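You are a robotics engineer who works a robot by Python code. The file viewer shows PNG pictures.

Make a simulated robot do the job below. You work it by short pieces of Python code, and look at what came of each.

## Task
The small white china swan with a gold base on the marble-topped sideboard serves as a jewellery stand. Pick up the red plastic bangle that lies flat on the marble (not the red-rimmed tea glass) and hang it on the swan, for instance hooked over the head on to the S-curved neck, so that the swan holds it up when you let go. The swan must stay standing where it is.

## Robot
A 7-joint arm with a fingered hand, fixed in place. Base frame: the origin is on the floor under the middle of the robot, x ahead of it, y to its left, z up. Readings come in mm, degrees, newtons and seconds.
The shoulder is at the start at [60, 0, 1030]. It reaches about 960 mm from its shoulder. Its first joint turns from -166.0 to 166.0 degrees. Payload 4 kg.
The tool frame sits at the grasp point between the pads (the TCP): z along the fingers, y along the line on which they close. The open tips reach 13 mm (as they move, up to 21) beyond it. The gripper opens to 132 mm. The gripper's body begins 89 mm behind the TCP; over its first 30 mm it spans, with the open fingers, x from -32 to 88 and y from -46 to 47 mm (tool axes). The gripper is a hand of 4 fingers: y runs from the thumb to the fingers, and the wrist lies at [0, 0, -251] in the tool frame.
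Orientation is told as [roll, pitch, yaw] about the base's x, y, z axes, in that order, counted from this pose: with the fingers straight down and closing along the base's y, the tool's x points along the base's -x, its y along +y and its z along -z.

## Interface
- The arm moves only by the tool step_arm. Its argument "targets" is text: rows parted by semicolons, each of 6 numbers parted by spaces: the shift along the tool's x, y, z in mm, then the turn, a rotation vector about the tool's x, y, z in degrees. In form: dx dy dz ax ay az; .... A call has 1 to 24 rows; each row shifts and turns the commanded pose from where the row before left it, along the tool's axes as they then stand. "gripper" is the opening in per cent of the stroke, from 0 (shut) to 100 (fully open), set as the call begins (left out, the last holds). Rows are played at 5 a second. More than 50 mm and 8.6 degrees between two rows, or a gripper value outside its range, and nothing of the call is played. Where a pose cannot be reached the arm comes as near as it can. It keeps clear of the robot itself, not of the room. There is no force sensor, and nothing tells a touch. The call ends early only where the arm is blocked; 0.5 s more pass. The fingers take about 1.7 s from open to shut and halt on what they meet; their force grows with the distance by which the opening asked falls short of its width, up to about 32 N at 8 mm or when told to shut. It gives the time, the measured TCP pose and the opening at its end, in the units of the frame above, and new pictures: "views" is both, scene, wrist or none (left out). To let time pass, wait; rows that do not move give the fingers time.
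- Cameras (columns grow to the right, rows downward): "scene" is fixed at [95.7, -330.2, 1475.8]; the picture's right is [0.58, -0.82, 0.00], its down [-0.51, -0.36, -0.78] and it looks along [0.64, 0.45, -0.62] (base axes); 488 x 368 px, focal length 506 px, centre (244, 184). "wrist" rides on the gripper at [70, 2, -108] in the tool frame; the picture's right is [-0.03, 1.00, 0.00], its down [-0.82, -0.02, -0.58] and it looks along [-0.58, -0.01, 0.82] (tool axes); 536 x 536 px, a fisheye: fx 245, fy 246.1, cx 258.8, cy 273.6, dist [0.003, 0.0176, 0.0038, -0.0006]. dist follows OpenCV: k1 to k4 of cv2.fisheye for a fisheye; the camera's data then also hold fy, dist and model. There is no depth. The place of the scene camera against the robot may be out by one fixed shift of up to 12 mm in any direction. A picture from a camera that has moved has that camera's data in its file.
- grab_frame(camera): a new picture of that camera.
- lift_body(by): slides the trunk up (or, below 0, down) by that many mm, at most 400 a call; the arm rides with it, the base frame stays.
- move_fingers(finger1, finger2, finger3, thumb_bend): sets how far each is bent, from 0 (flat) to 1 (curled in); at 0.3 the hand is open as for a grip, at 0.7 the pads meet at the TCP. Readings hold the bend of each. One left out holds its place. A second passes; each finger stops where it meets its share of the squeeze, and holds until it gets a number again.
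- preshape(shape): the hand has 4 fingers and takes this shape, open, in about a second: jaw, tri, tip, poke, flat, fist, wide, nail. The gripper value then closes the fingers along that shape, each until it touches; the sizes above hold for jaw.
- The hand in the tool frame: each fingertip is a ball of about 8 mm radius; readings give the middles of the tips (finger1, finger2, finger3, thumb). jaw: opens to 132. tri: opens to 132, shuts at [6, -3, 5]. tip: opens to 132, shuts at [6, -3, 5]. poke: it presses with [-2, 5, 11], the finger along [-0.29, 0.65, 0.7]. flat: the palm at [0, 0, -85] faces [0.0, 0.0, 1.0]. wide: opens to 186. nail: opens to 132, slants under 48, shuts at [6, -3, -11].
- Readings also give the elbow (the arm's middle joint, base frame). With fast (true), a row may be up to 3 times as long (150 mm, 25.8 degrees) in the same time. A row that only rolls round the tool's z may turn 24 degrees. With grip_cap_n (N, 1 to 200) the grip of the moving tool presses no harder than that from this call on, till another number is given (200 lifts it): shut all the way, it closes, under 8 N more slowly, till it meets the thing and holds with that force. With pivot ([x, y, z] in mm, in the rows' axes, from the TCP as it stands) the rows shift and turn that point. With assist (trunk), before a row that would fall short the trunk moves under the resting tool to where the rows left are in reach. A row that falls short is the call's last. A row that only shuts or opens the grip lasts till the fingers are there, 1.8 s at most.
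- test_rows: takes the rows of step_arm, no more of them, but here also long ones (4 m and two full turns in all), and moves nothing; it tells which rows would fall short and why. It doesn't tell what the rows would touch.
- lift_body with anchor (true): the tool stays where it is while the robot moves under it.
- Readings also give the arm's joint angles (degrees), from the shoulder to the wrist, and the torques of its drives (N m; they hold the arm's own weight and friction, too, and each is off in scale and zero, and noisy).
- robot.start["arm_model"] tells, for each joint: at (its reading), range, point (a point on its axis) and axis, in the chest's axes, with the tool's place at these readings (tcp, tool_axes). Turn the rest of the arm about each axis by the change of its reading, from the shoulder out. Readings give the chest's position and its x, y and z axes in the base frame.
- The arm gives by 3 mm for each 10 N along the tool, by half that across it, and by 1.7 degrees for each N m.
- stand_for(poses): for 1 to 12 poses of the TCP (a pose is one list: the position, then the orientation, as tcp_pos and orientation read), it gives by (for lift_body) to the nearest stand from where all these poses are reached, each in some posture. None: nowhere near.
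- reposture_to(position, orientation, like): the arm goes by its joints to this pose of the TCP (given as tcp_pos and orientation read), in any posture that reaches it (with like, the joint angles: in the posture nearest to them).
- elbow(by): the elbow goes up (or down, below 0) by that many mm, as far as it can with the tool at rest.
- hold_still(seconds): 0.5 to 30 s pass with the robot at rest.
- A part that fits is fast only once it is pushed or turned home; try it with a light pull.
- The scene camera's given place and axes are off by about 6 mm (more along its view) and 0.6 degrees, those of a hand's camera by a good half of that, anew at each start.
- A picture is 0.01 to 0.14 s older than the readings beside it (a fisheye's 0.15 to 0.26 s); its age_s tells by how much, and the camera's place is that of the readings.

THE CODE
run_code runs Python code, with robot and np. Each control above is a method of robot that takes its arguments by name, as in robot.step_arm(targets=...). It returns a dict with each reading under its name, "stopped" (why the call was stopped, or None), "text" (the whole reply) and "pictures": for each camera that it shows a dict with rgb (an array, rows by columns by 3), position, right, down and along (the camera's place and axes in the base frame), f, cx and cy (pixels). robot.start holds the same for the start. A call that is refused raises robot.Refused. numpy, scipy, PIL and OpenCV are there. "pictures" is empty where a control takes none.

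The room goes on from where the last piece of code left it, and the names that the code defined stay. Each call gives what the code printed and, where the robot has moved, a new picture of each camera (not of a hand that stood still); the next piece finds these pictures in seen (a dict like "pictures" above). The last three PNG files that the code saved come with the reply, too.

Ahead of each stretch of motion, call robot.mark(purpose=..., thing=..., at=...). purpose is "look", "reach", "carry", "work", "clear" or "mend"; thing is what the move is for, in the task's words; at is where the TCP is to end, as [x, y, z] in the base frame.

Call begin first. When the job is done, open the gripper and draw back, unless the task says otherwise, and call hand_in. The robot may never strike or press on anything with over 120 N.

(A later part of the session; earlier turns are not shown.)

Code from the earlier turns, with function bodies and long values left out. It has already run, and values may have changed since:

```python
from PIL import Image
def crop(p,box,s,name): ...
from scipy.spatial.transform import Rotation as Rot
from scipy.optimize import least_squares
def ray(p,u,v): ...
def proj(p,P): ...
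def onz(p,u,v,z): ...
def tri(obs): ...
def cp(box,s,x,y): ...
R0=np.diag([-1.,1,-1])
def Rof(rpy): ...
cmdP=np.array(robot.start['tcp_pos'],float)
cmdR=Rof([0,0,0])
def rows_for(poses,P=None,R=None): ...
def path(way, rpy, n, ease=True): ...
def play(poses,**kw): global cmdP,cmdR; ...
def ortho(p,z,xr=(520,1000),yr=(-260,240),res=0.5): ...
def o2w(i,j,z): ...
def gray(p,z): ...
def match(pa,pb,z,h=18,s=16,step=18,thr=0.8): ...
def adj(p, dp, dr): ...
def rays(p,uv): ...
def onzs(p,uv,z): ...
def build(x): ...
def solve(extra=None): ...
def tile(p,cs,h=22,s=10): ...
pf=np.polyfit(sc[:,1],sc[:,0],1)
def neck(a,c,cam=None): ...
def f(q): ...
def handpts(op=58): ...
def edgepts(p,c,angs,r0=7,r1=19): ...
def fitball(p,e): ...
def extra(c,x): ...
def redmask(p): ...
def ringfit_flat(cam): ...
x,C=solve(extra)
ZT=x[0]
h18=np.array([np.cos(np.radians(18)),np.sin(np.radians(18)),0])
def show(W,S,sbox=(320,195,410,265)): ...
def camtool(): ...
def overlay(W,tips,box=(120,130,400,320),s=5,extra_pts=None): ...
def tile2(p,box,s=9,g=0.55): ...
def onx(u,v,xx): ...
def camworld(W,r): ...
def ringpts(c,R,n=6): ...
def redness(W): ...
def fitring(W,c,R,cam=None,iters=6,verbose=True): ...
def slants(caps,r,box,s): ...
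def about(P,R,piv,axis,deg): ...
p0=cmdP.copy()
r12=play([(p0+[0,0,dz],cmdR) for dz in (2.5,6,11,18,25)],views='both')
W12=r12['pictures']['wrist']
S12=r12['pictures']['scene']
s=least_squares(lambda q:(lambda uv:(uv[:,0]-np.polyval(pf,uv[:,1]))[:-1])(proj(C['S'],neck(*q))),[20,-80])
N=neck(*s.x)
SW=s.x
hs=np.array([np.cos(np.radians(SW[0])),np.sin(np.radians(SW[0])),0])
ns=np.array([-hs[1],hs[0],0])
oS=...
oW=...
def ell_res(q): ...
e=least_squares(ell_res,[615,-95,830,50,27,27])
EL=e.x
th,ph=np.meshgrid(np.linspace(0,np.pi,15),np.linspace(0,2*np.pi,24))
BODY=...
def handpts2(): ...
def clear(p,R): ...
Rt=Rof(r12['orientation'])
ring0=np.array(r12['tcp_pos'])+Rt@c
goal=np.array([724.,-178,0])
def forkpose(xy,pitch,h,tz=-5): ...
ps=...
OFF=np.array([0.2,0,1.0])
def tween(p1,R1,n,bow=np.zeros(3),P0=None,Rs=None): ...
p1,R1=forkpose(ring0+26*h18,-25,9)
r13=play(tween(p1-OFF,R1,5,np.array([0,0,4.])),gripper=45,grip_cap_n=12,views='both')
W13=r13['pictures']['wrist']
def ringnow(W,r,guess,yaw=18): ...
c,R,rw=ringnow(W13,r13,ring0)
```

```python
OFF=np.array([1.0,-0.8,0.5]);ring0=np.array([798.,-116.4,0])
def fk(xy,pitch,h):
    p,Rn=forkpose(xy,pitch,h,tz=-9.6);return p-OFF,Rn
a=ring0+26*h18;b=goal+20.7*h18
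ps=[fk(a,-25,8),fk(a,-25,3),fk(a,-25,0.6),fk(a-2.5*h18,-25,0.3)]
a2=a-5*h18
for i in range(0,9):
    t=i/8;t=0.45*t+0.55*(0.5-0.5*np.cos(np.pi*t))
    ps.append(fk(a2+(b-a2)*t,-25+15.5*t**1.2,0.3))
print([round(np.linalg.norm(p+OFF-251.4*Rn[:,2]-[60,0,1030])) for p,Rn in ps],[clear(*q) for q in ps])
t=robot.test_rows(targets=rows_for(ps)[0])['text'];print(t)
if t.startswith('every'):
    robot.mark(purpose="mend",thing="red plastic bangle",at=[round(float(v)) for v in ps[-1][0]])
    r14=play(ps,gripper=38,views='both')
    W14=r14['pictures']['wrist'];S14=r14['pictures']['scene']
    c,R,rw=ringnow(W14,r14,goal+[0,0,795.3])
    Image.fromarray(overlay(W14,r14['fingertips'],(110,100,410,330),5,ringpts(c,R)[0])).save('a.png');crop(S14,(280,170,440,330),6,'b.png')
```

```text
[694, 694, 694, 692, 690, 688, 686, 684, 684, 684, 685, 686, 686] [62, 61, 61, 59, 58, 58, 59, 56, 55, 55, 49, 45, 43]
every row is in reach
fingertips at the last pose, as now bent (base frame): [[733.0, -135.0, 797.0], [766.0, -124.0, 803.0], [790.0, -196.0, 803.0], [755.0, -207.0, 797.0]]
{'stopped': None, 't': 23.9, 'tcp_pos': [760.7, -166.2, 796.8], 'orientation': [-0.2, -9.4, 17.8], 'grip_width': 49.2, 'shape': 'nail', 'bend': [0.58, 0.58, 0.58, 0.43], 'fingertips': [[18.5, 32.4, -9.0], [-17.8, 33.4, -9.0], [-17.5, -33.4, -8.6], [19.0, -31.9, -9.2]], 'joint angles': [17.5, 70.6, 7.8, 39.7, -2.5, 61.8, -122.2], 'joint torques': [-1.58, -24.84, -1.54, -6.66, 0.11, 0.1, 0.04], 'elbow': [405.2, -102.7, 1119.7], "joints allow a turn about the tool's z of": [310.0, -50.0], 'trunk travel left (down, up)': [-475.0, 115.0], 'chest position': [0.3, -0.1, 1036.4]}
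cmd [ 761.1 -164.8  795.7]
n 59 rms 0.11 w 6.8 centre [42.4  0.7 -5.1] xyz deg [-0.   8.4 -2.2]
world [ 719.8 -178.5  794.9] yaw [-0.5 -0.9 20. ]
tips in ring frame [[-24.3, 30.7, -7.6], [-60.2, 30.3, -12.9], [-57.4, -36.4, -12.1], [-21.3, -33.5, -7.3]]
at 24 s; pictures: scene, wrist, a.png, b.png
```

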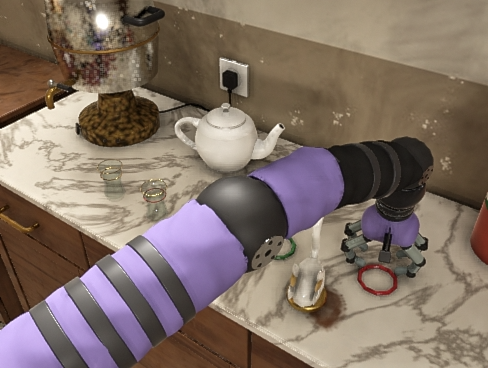

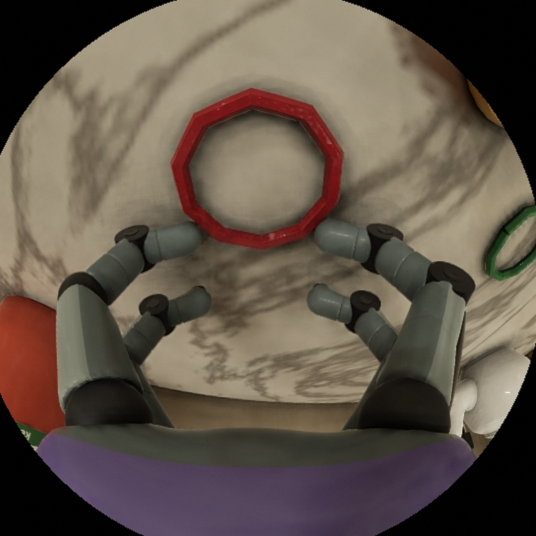

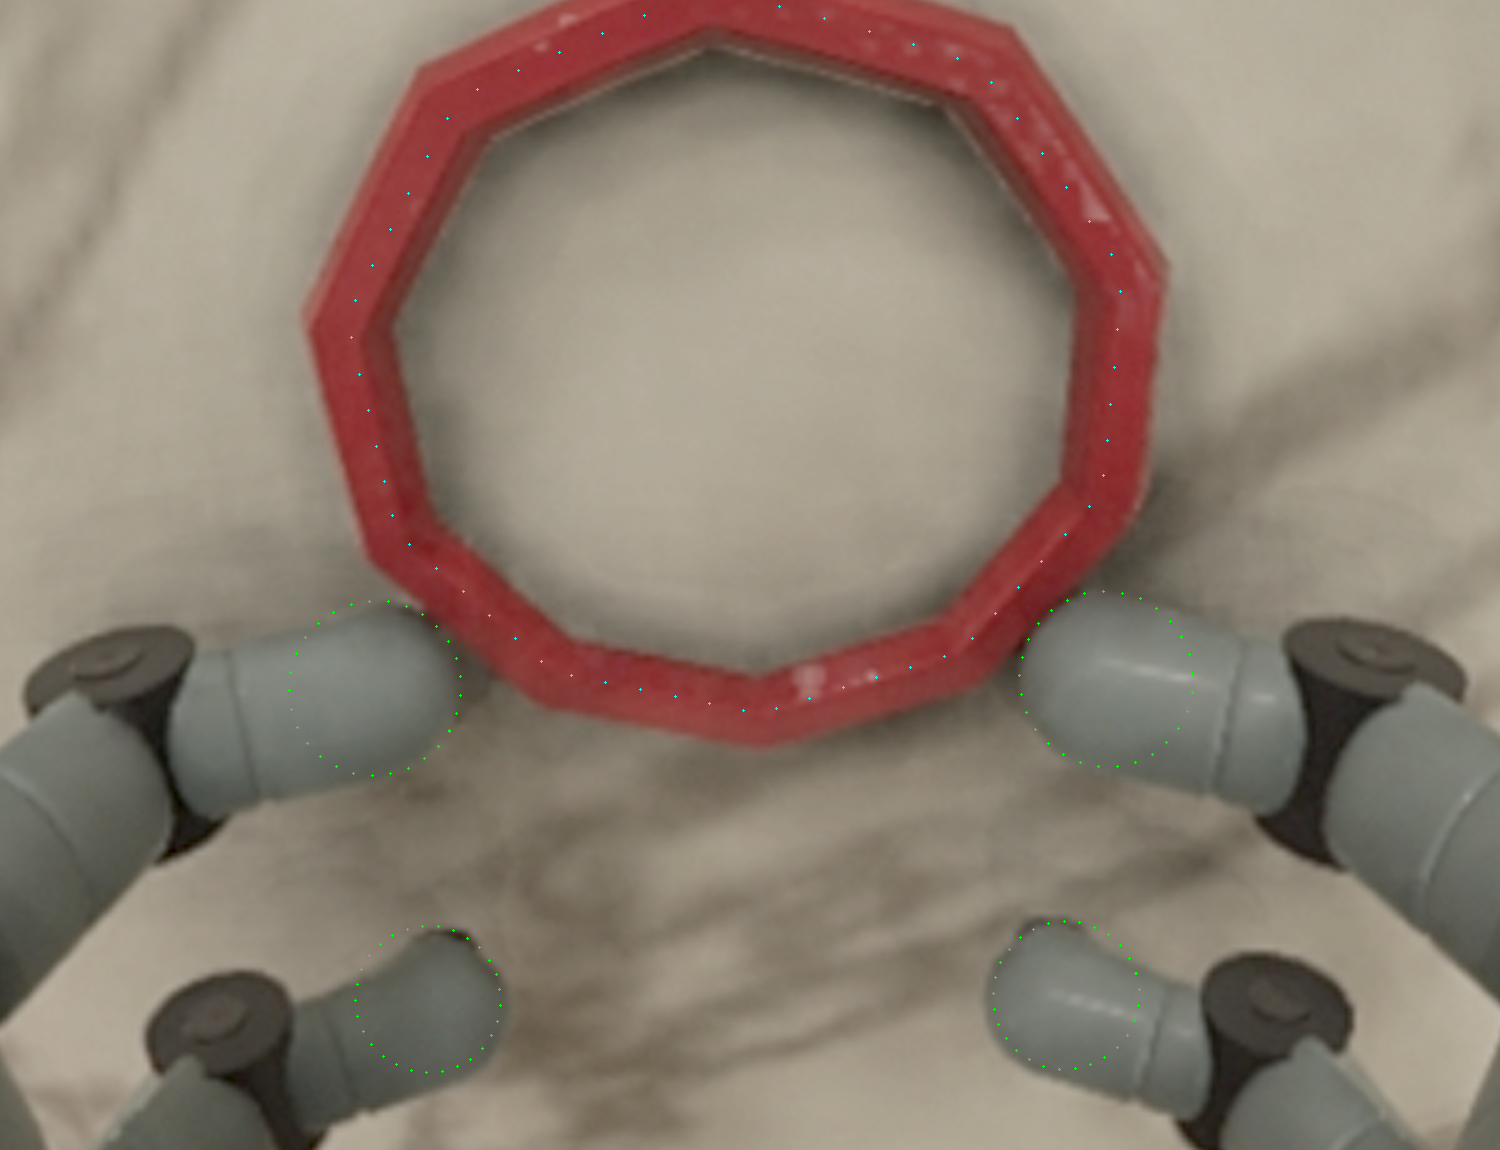

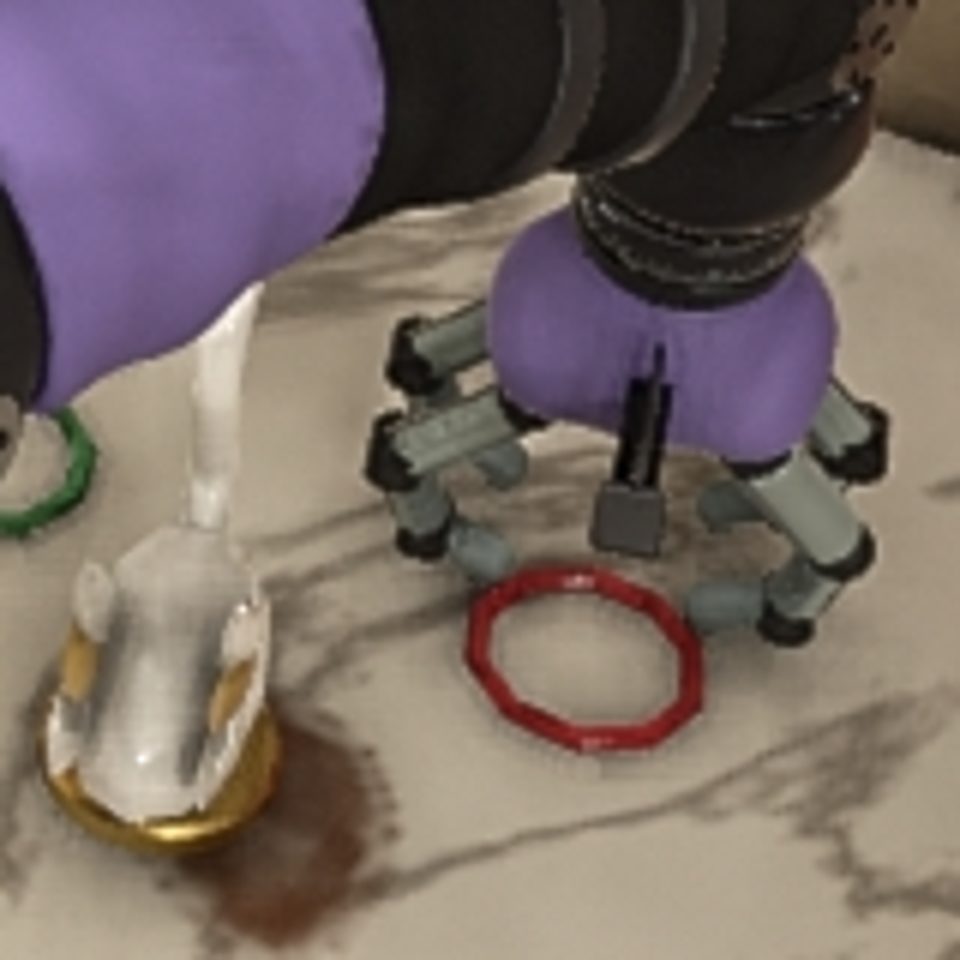

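```python
rw=np.array([720.2,-178.4,795.2]);Rg=Rof([0,0,20]);OFF=np.array([0.0,-0.8,0.9])
hov=np.r_[rw[:2],ZT+10.6-9+15]-OFF
pa=cmdP+1.5*h18+[0,0,3];pb=cmdP+1.0*h18+[0,0,10]
ps=[(pa,cmdR),(pb,cmdR)]+tween(hov,Rg,5,np.array([0,0,3.]),pb,cmdR)
print([clear(*q) for q in ps]);t=robot.test_rows(targets=rows_for(ps)[0])['text'];print(t)
robot.mark(purpose="reach",thing="red plastic bangle",at=[720,-178,798])
r15=play(ps,views='both')
W15=r15['pictures']['wrist'];S15=r15['pictures']['scene']
c,R,rw=ringnow(W15,r15,rw,20)
Image.fromarray(overlay(W15,r15['fingertips'],(110,130,410,350),5,ringpts(c,R)[0])).save('a.png');crop(S15,(280,170,440,330),6,'b.png')
```

```text
[43, 41, 38, 33, 29, 28, 27]
every row is in reach
fingertips at the last pose, as now bent (base frame): [[693.0, -153.0, 819.0], [727.0, -141.0, 818.0], [749.0, -203.0, 818.0], [714.0, -214.0, 818.0]]
{'stopped': None, 't': 25.7, 'tcp_pos': [720.8, -178.2, 808.6], 'orientation': [0.0, 0.0, 20.0], 'grip_width': 49.2, 'shape': 'nail', 'bend': [0.58, 0.58, 0.58, 0.43], 'fingertips': [[18.5, 32.4, -9.0], [-17.8, 33.4, -9.0], [-17.5, -33.4, -8.6], [19.0, -31.9, -9.2]], 'joint angles': [15.8, 69.4, 2.4, 39.2, -2.2, 71.5, -124.3], 'joint torques': [-1.1, -24.76, -1.7, -6.38, 0.06, 0.21, 0.03], 'elbow': [405.9, -95.0, 1124.1], "joints allow a turn about the tool's z of": [310.0, -50.0], 'trunk travel left (down, up)': [-475.0, 115.0], 'chest position': [0.6, -0.0, 1034.0]}
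cmd [ 720.2 -177.6  807.5]
n 52 rms 0.14 w 6.8 centre [ 2.2 -0.3 13.6] xyz deg [-0.1 -0.9 -0.1]
world [ 718.8 -179.3  795. ] yaw [ 0.1 -0.9 20.1]
tips in ring frame [[15.9, 32.8, -22.8], [-20.4, 33.7, -22.2], [-20.0, -33.1, -21.9], [16.5, -31.5, -23.1]]
at 26 s; pictures: scene, wrist, a.png, b.png
```

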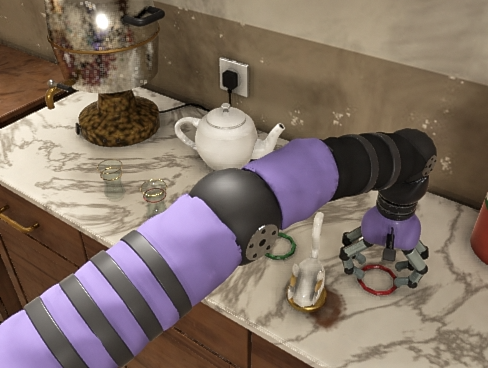

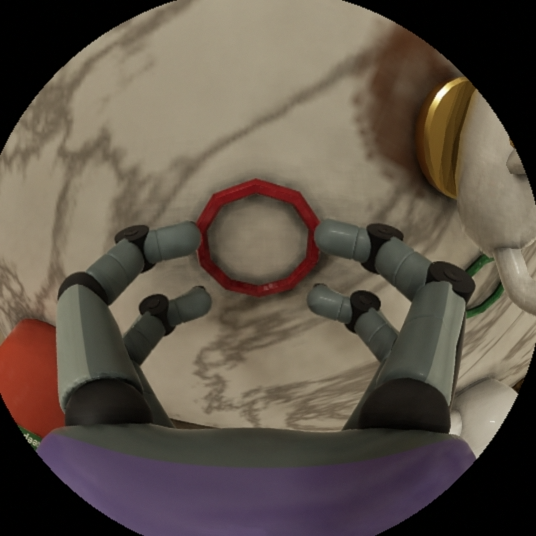

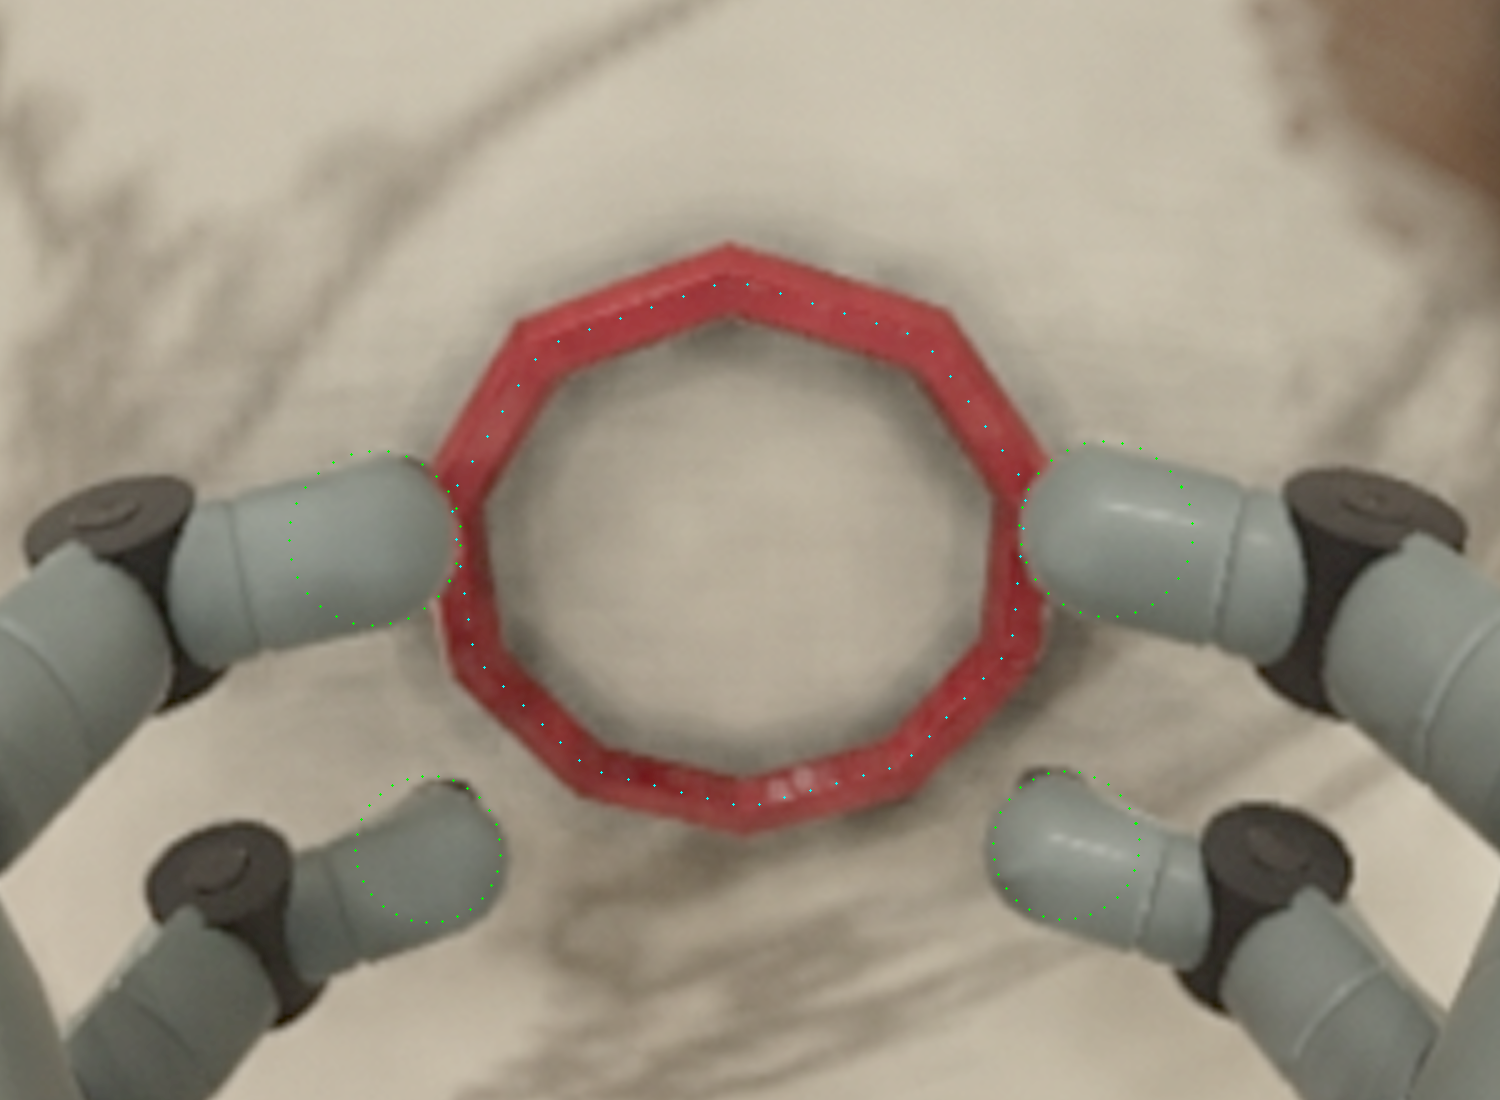

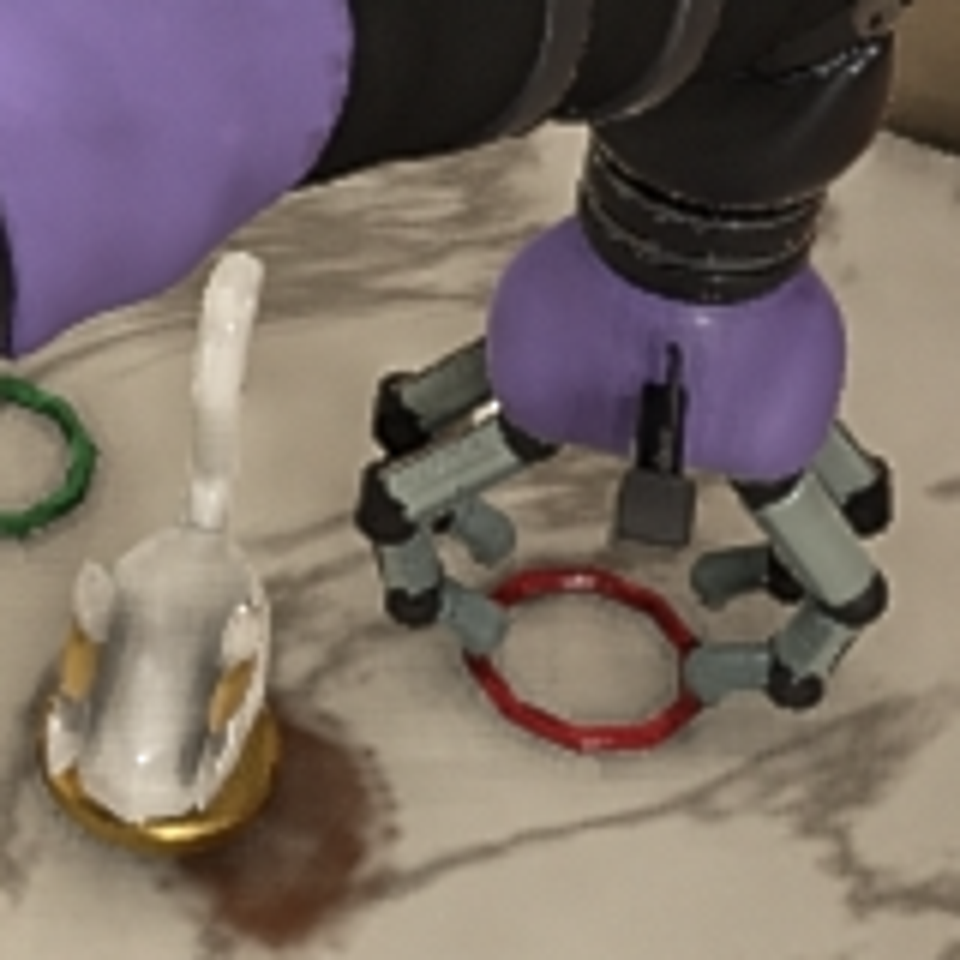

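```python
d=cmdR@np.array([2.0,-0.2,13.6]);p0=cmdP.copy()
ps=[(p0+d*np.array([min(1,t*2),min(1,t*2),t]),cmdR) for t in (0.2,0.48,0.72,0.9,1.0)]
r16=play(ps,gripper=42,grip_cap_n=12,views='both')
W16=r16['pictures']['wrist'];S16=r16['pictures']['scene']
c,R,rw=ringnow(W16,r16,rw,20)
Image.fromarray(overlay(W16,r16['fingertips'],(110,130,410,350),5,ringpts(c,R)[0])).save('a.png');crop(S16,(330,220,430,310),9,'b.png')
```

```text
{'stopped': None, 't': 27.2, 'tcp_pos': [718.6, -177.8, 795.9], 'orientation': [0.0, 0.0, 20.0], 'grip_width': 55.5, 'shape': 'nail', 'bend': [0.55, 0.55, 0.55, 0.4], 'fingertips': [[17.8, 35.7, -6.7], [-17.9, 35.7, -5.7], [-18.4, -36.6, -4.9], [18.6, -36.1, -5.2]], 'joint angles': [16.0, 69.7, 2.5, 40.6, -2.4, 69.7, -124.3], 'joint torques': [-2.17, -23.65, -1.86, -4.62, 0.29, 0.11, 0.0], 'elbow': [405.3, -97.3, 1122.8], "joints allow a turn about the tool's z of": [310.0, -50.0], 'trunk travel left (down, up)': [-475.0, 115.0], 'chest position': [0.4, 0.1, 1034.1]}
cmd [ 718.4 -178.5  793.9]
n 56 rms 0.16 w 6.7 centre [-0.2 -0.4  0.8] xyz deg [-0.  -0.6 -0.6]
world [ 718.9 -178.1  795.1] yaw [ 0.  -0.6 20.6]
tips in ring frame [[17.5, 36.3, -7.7], [-18.2, 35.9, -6.3], [-17.9, -36.4, -5.5], [19.1, -35.5, -6.2]]
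at 27 s; pictures: scene, wrist, a.png, b.png
```

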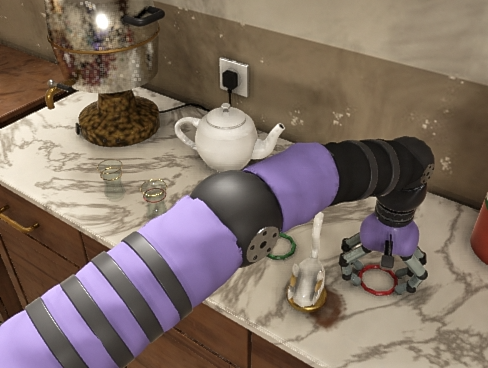

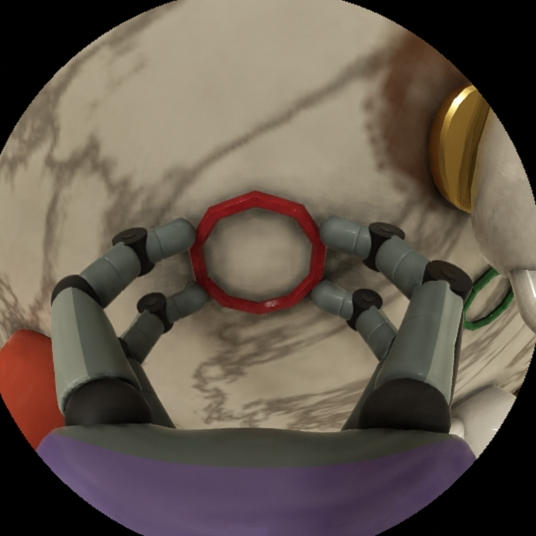

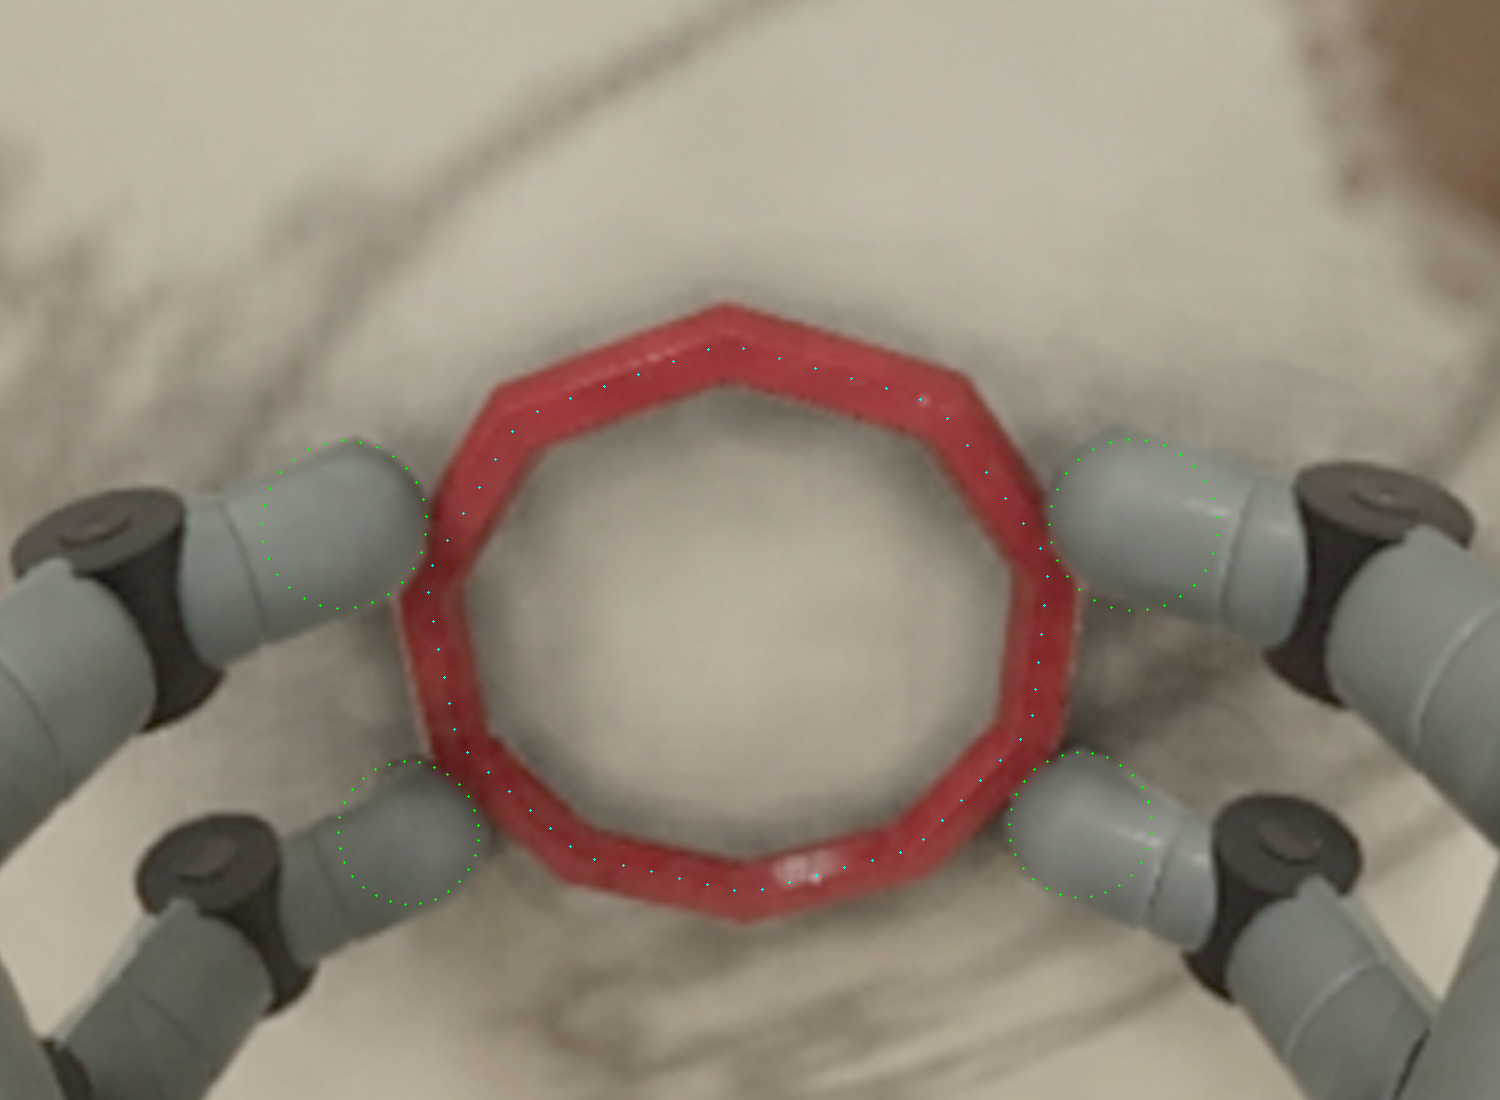

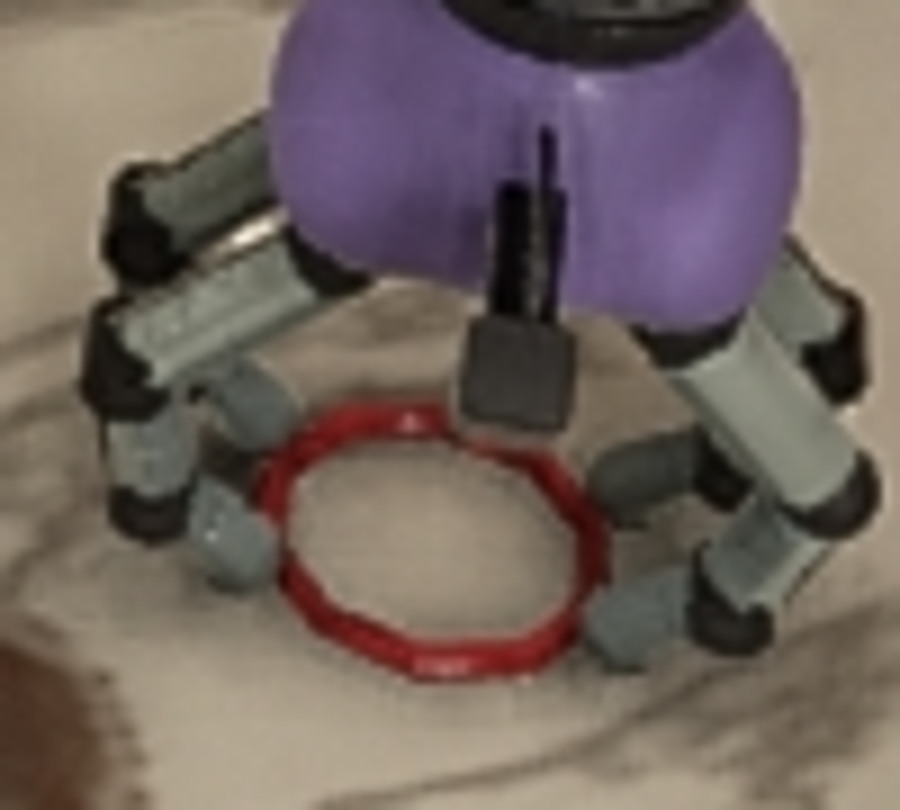

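```python
p0=cmdP.copy()
r17=play([(p0-[0,0,dz],cmdR) for dz in (0.8,1.5,1.5,1.5,1.5)],gripper=0,grip_cap_n=10,views='both')
W17=r17['pictures']['wrist'];S17=r17['pictures']['scene']
c,R,rw=ringnow(W17,r17,rw,20)
Image.fromarray(overlay(W17,r17['fingertips'],(110,130,410,350),5,ringpts(c,R)[0])).save('a.png');crop(S17,(330,220,430,310),9,'b.png')
```

```text
{'stopped': None, 't': 28.3, 'tcp_pos': [718.7, -178.6, 795.1], 'orientation': [-0.1, 0.1, 20.0], 'grip_width': 53.8, 'shape': 'nail', 'bend': [0.57, 0.57, 0.57, 0.4], 'fingertips': [[17.9, 33.9, -5.8], [-18.5, 34.3, -7.3], [-18.1, -34.0, -6.8], [18.5, -33.7, -5.9]], 'joint angles': [15.9, 69.8, 2.4, 40.6, -2.4, 69.6, -124.3], 'joint torques': [-1.44, -21.97, -1.76, -5.17, 0.24, 0.12, 0.03], 'elbow': [405.3, -97.3, 1122.8], "joints allow a turn about the tool's z of": [310.0, -50.0], 'trunk travel left (down, up)': [-475.0, 115.0], 'chest position': [0.3, 0.2, 1034.1]}
cmd [ 718.4 -178.5  792.4]
n 52 rms 0.15 w 6.8 centre [-0.4 -0.2  0.1] xyz deg [-0.  -1.1 -0.9]
world [ 719.1 -178.6  795. ] yaw [-0.1 -1.  20.9]
tips in ring frame [[17.6, 34.4, -6.2], [-18.8, 34.2, -7.0], [-17.3, -34.1, -6.6], [19.3, -33.2, -6.4]]
at 28 s; pictures: scene, wrist, a.png, b.png
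```

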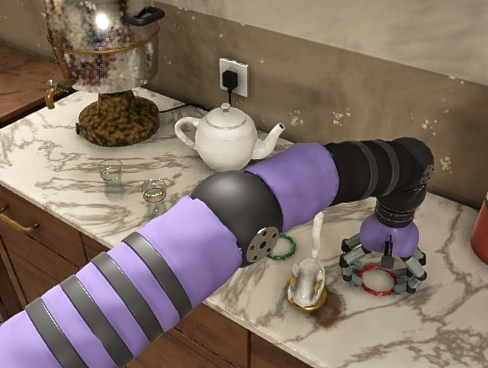

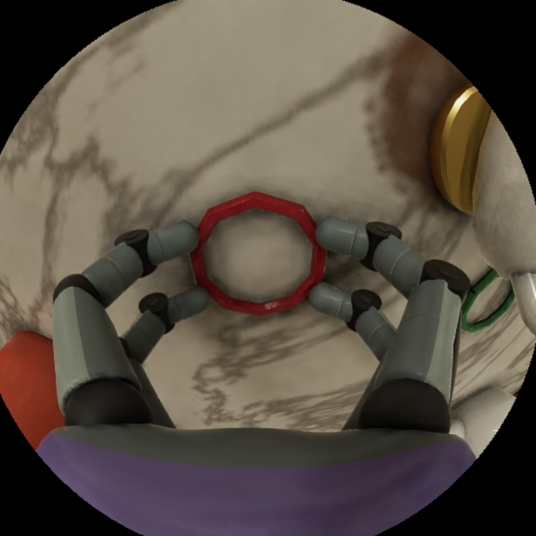

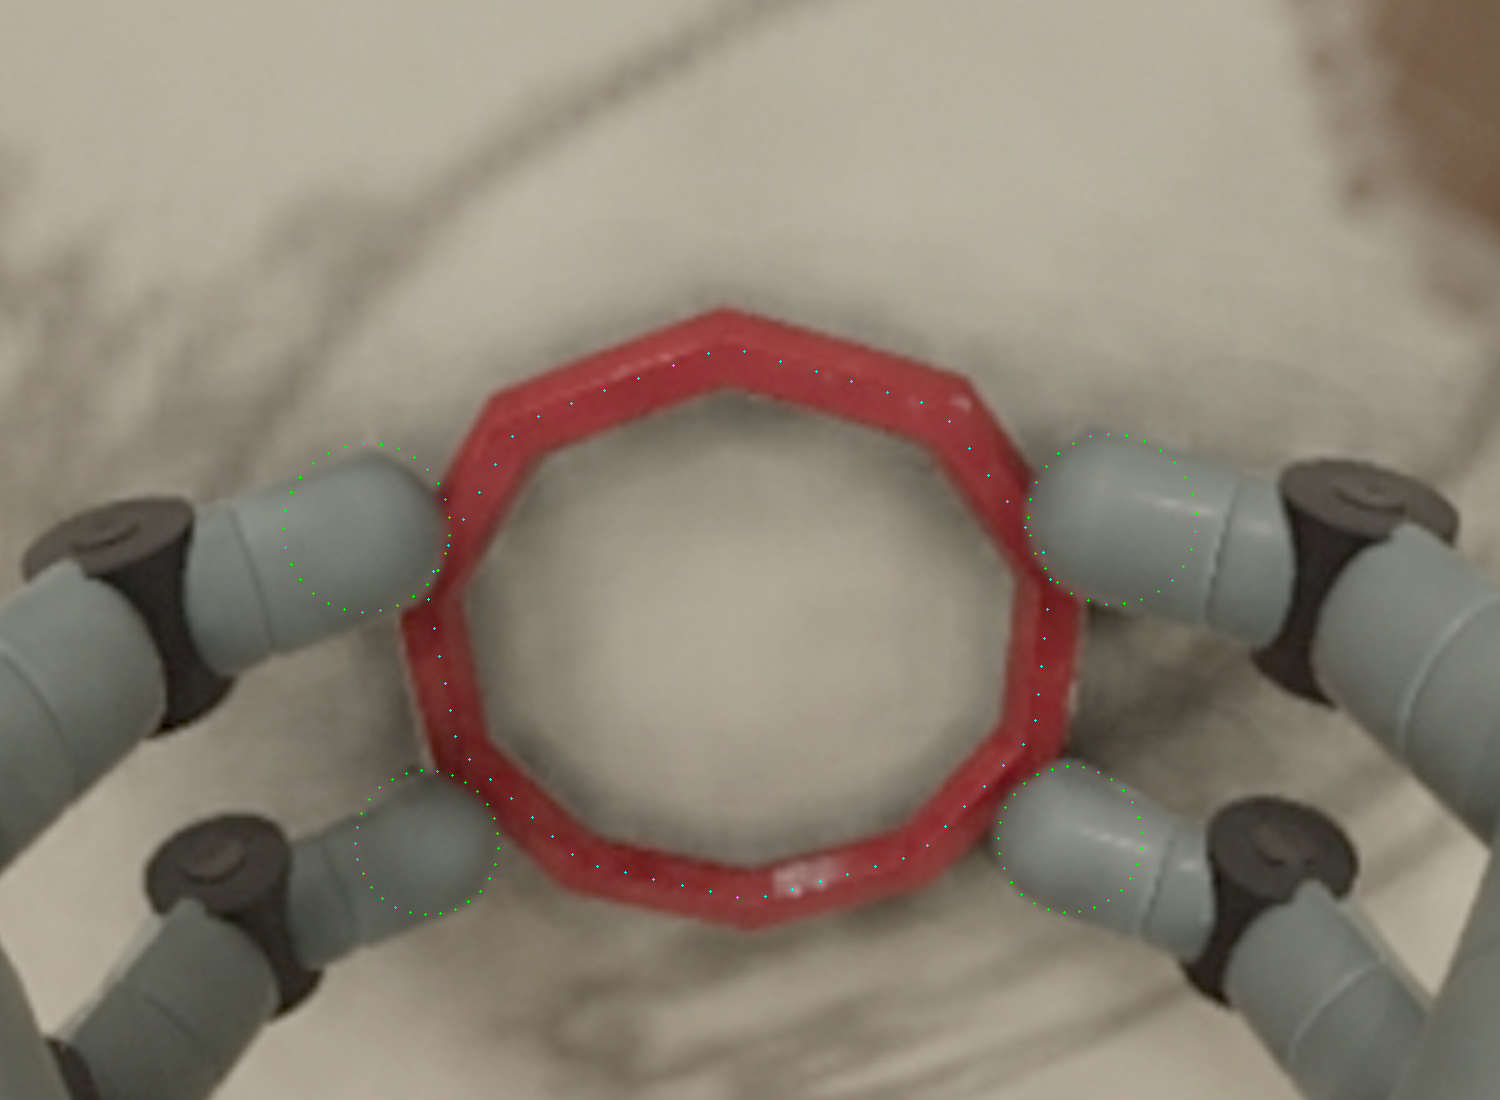

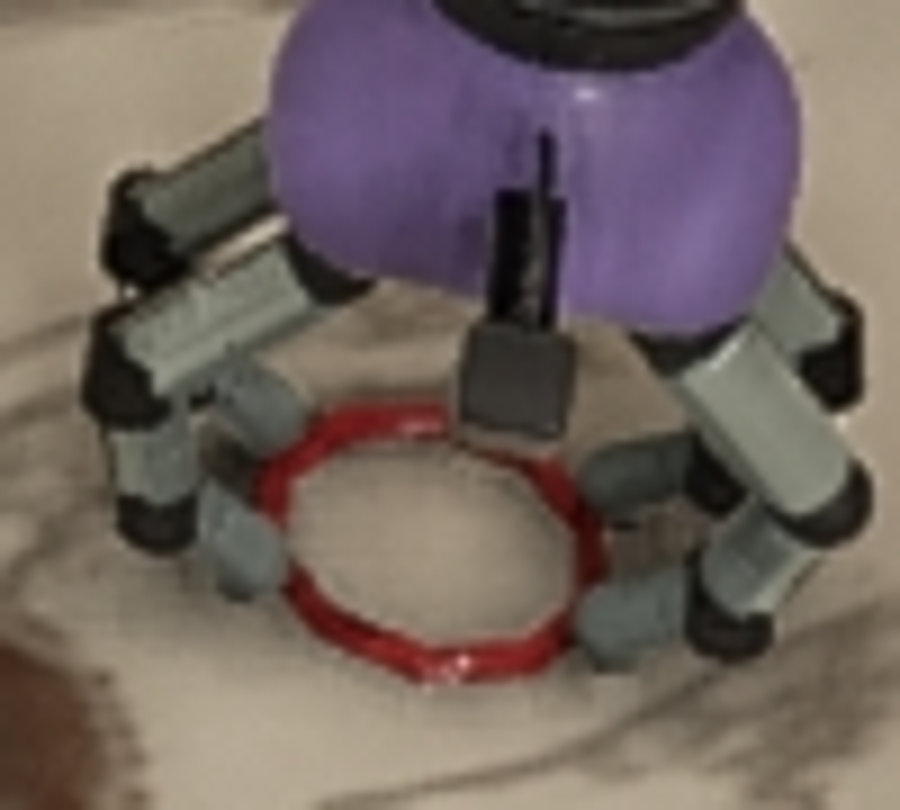

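```python
robot.mark(purpose="carry",thing="red plastic bangle",at=[650,-84,870])
p0=cmdP.copy()
r18=play([(p0+[0,0,dz],cmdR) for dz in (2,4.5,9,16,24)],views='both')
W18=r18['pictures']['wrist'];S18=r18['pictures']['scene']
try:
    c,R=fitring(W18,c,R);print('tips in ring frame',((np.array(r18['fingertips'])-c)@R).round(1).tolist())
except Exception as e: print(e)
Image.fromarray(overlay(W18,r18['fingertips'],(110,130,410,350),5,ringpts(c,R)[0])).save('a.png');crop(S18,(330,220,430,310),9,'b.png')
```

```text
{'stopped': None, 't': 29.8, 'tcp_pos': [719.2, -179.5, 817.3], 'orientation': [0.0, 0.0, 20.0], 'grip_width': 53.9, 'shape': 'nail', 'bend': [0.57, 0.57, 0.56, 0.4], 'fingertips': [[17.9, 33.9, -5.8], [-18.5, 34.3, -7.3], [-18.5, -33.9, -6.0], [17.2, -34.6, -6.8]], 'joint angles': [16.1, 68.1, 2.6, 40.3, -2.4, 71.6, -124.3], 'joint torques': [-1.58, -24.72, -1.82, -6.33, 0.14, 0.19, -0.05], 'elbow': [402.9, -95.1, 1131.9], "joints allow a turn about the tool's z of": [310.0, -50.0], 'trunk travel left (down, up)': [-475.0, 115.0], 'chest position': [0.6, 0.1, 1034.0]}
cmd [ 718.4 -178.5  816.4]
n 53 rms 0.13 w 6.6 centre [-0.4 -0.6  0.5] xyz deg [-0.2 -1.9 -1. ]
tips in ring frame [[17.4, 34.8, -6.8], [-19.0, 34.6, -7.1], [-17.8, -33.6, -6.0], [17.9, -33.7, -8.0]]
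at 30 s; pictures: scene, wrist, a.png, b.png
```

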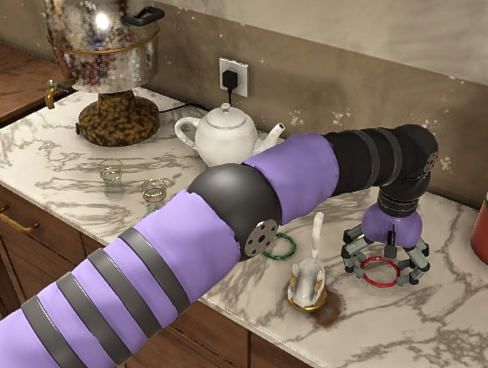

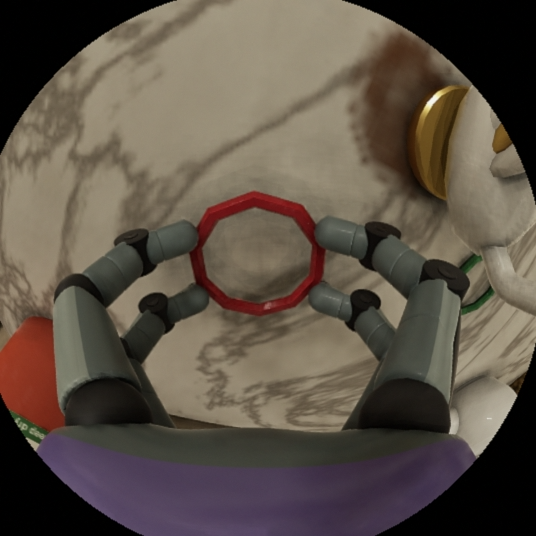

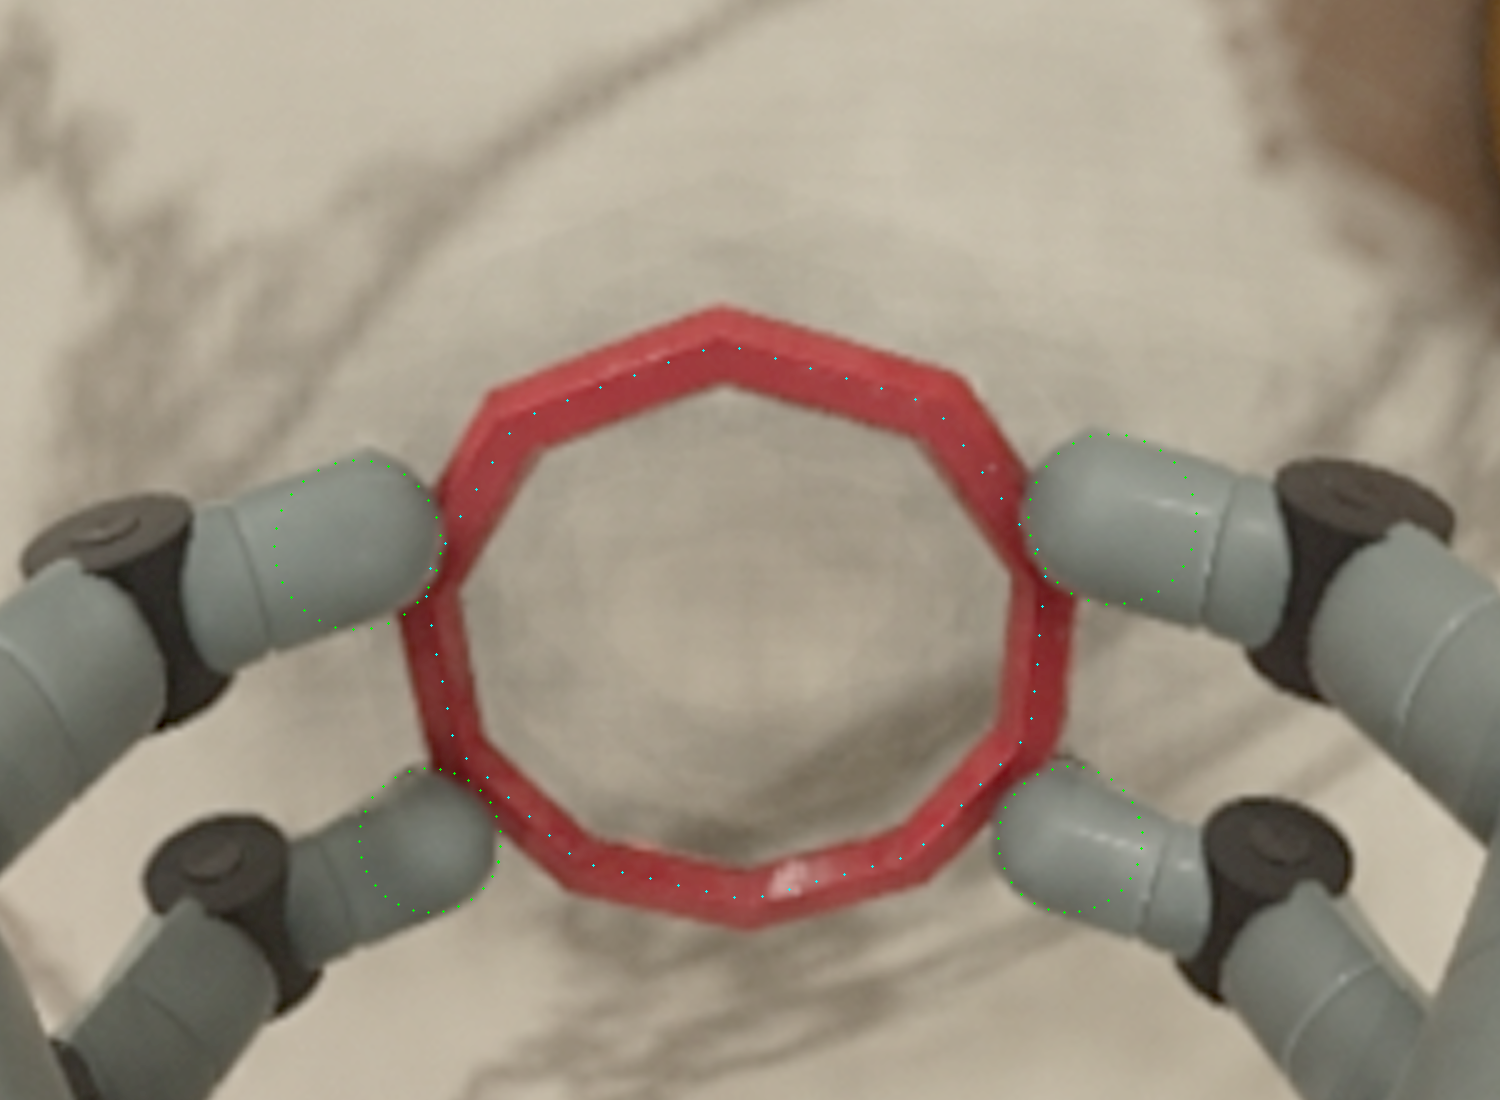

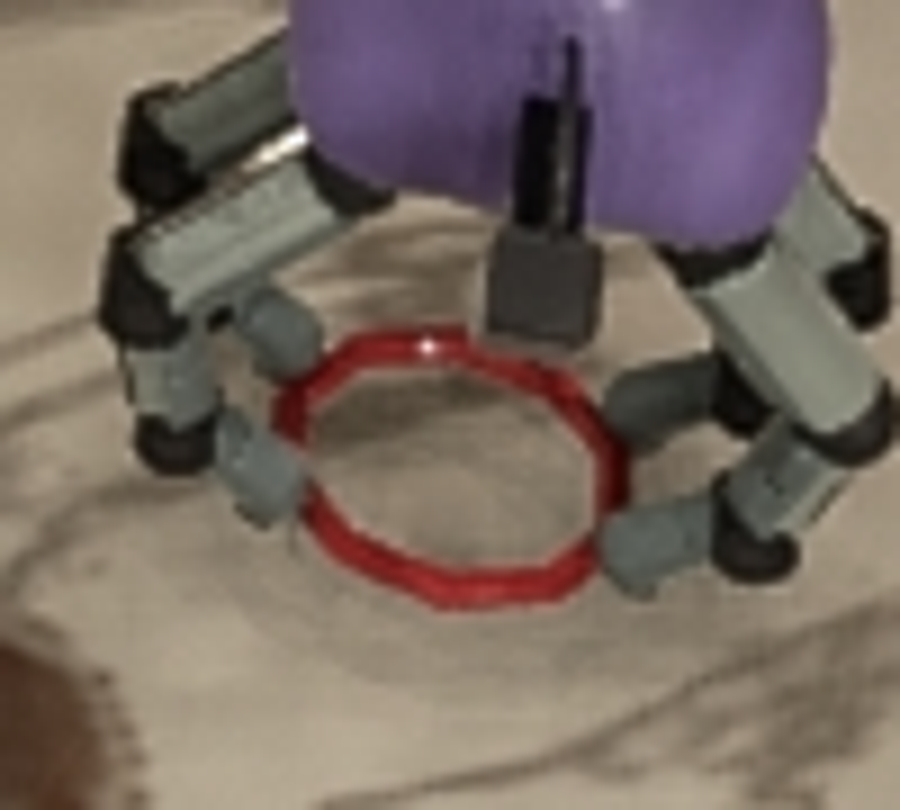

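```python
Rs_=Rof([0,-3,24.5])
ps=path([(716,-177,875),(703,-160,938)],(0,-3,24.5),7)
print([clear(*q) for q in ps],[round(np.linalg.norm(p-251.4*Rn[:,2]-[60,0,1030])) for p,Rn in ps]);t=robot.test_rows(targets=rows_for(ps)[0])['text'];print(t)
if t.startswith('every') and min(clear(*q) for q in ps)>15:
    r19=play(ps,views='both')
    W19=r19['pictures']['wrist'];S19=r19['pictures']['scene']
    c,R=fitring(W19,c,R)
    crop(W19,(330,50,536,310),5,'a.png');crop(W18,(390,60,536,330),5,'b.png')
```

```text
[28, 29, 26, 25, 26, 26, 28] [683, 683, 682, 680, 676, 673, 671]
every row is in reach
fingertips at the last pose, as now bent (base frame): [[673.0, -137.0, 944.0], [706.0, -122.0, 947.0], [734.0, -184.0, 946.0], [701.0, -200.0, 944.0]]
{'stopped': None, 't': 31.7, 'tcp_pos': [703.0, -159.5, 939.3], 'orientation': [0.1, -2.8, 24.1], 'grip_width': 54.0, 'shape': 'nail', 'bend': [0.57, 0.57, 0.56, 0.4], 'fingertips': [[17.9, 33.9, -5.8], [-18.5, 34.3, -7.3], [-18.5, -33.9, -6.0], [17.2, -34.6, -6.8]], 'joint angles': [16.5, 54.4, 5.0, 46.9, -2.3, 76.5, -127.4], 'joint torques': [-1.24, -23.12, -1.36, -6.47, 0.21, 0.15, -0.05], 'elbow': [369.0, -91.0, 1211.9], "joints allow a turn about the tool's z of": [320.0, -50.0], 'trunk travel left (down, up)': [-475.0, 115.0], 'chest position': [0.7, -0.0, 1034.0]}
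cmd [ 703. -160.  938.]
n 52 rms 0.12 w 6.5 centre [-0.3 -0.6  0.3] xyz deg [-0.1 -2.  -0.8]
at 32 s; pictures: scene, wrist, a.png, b.png
```

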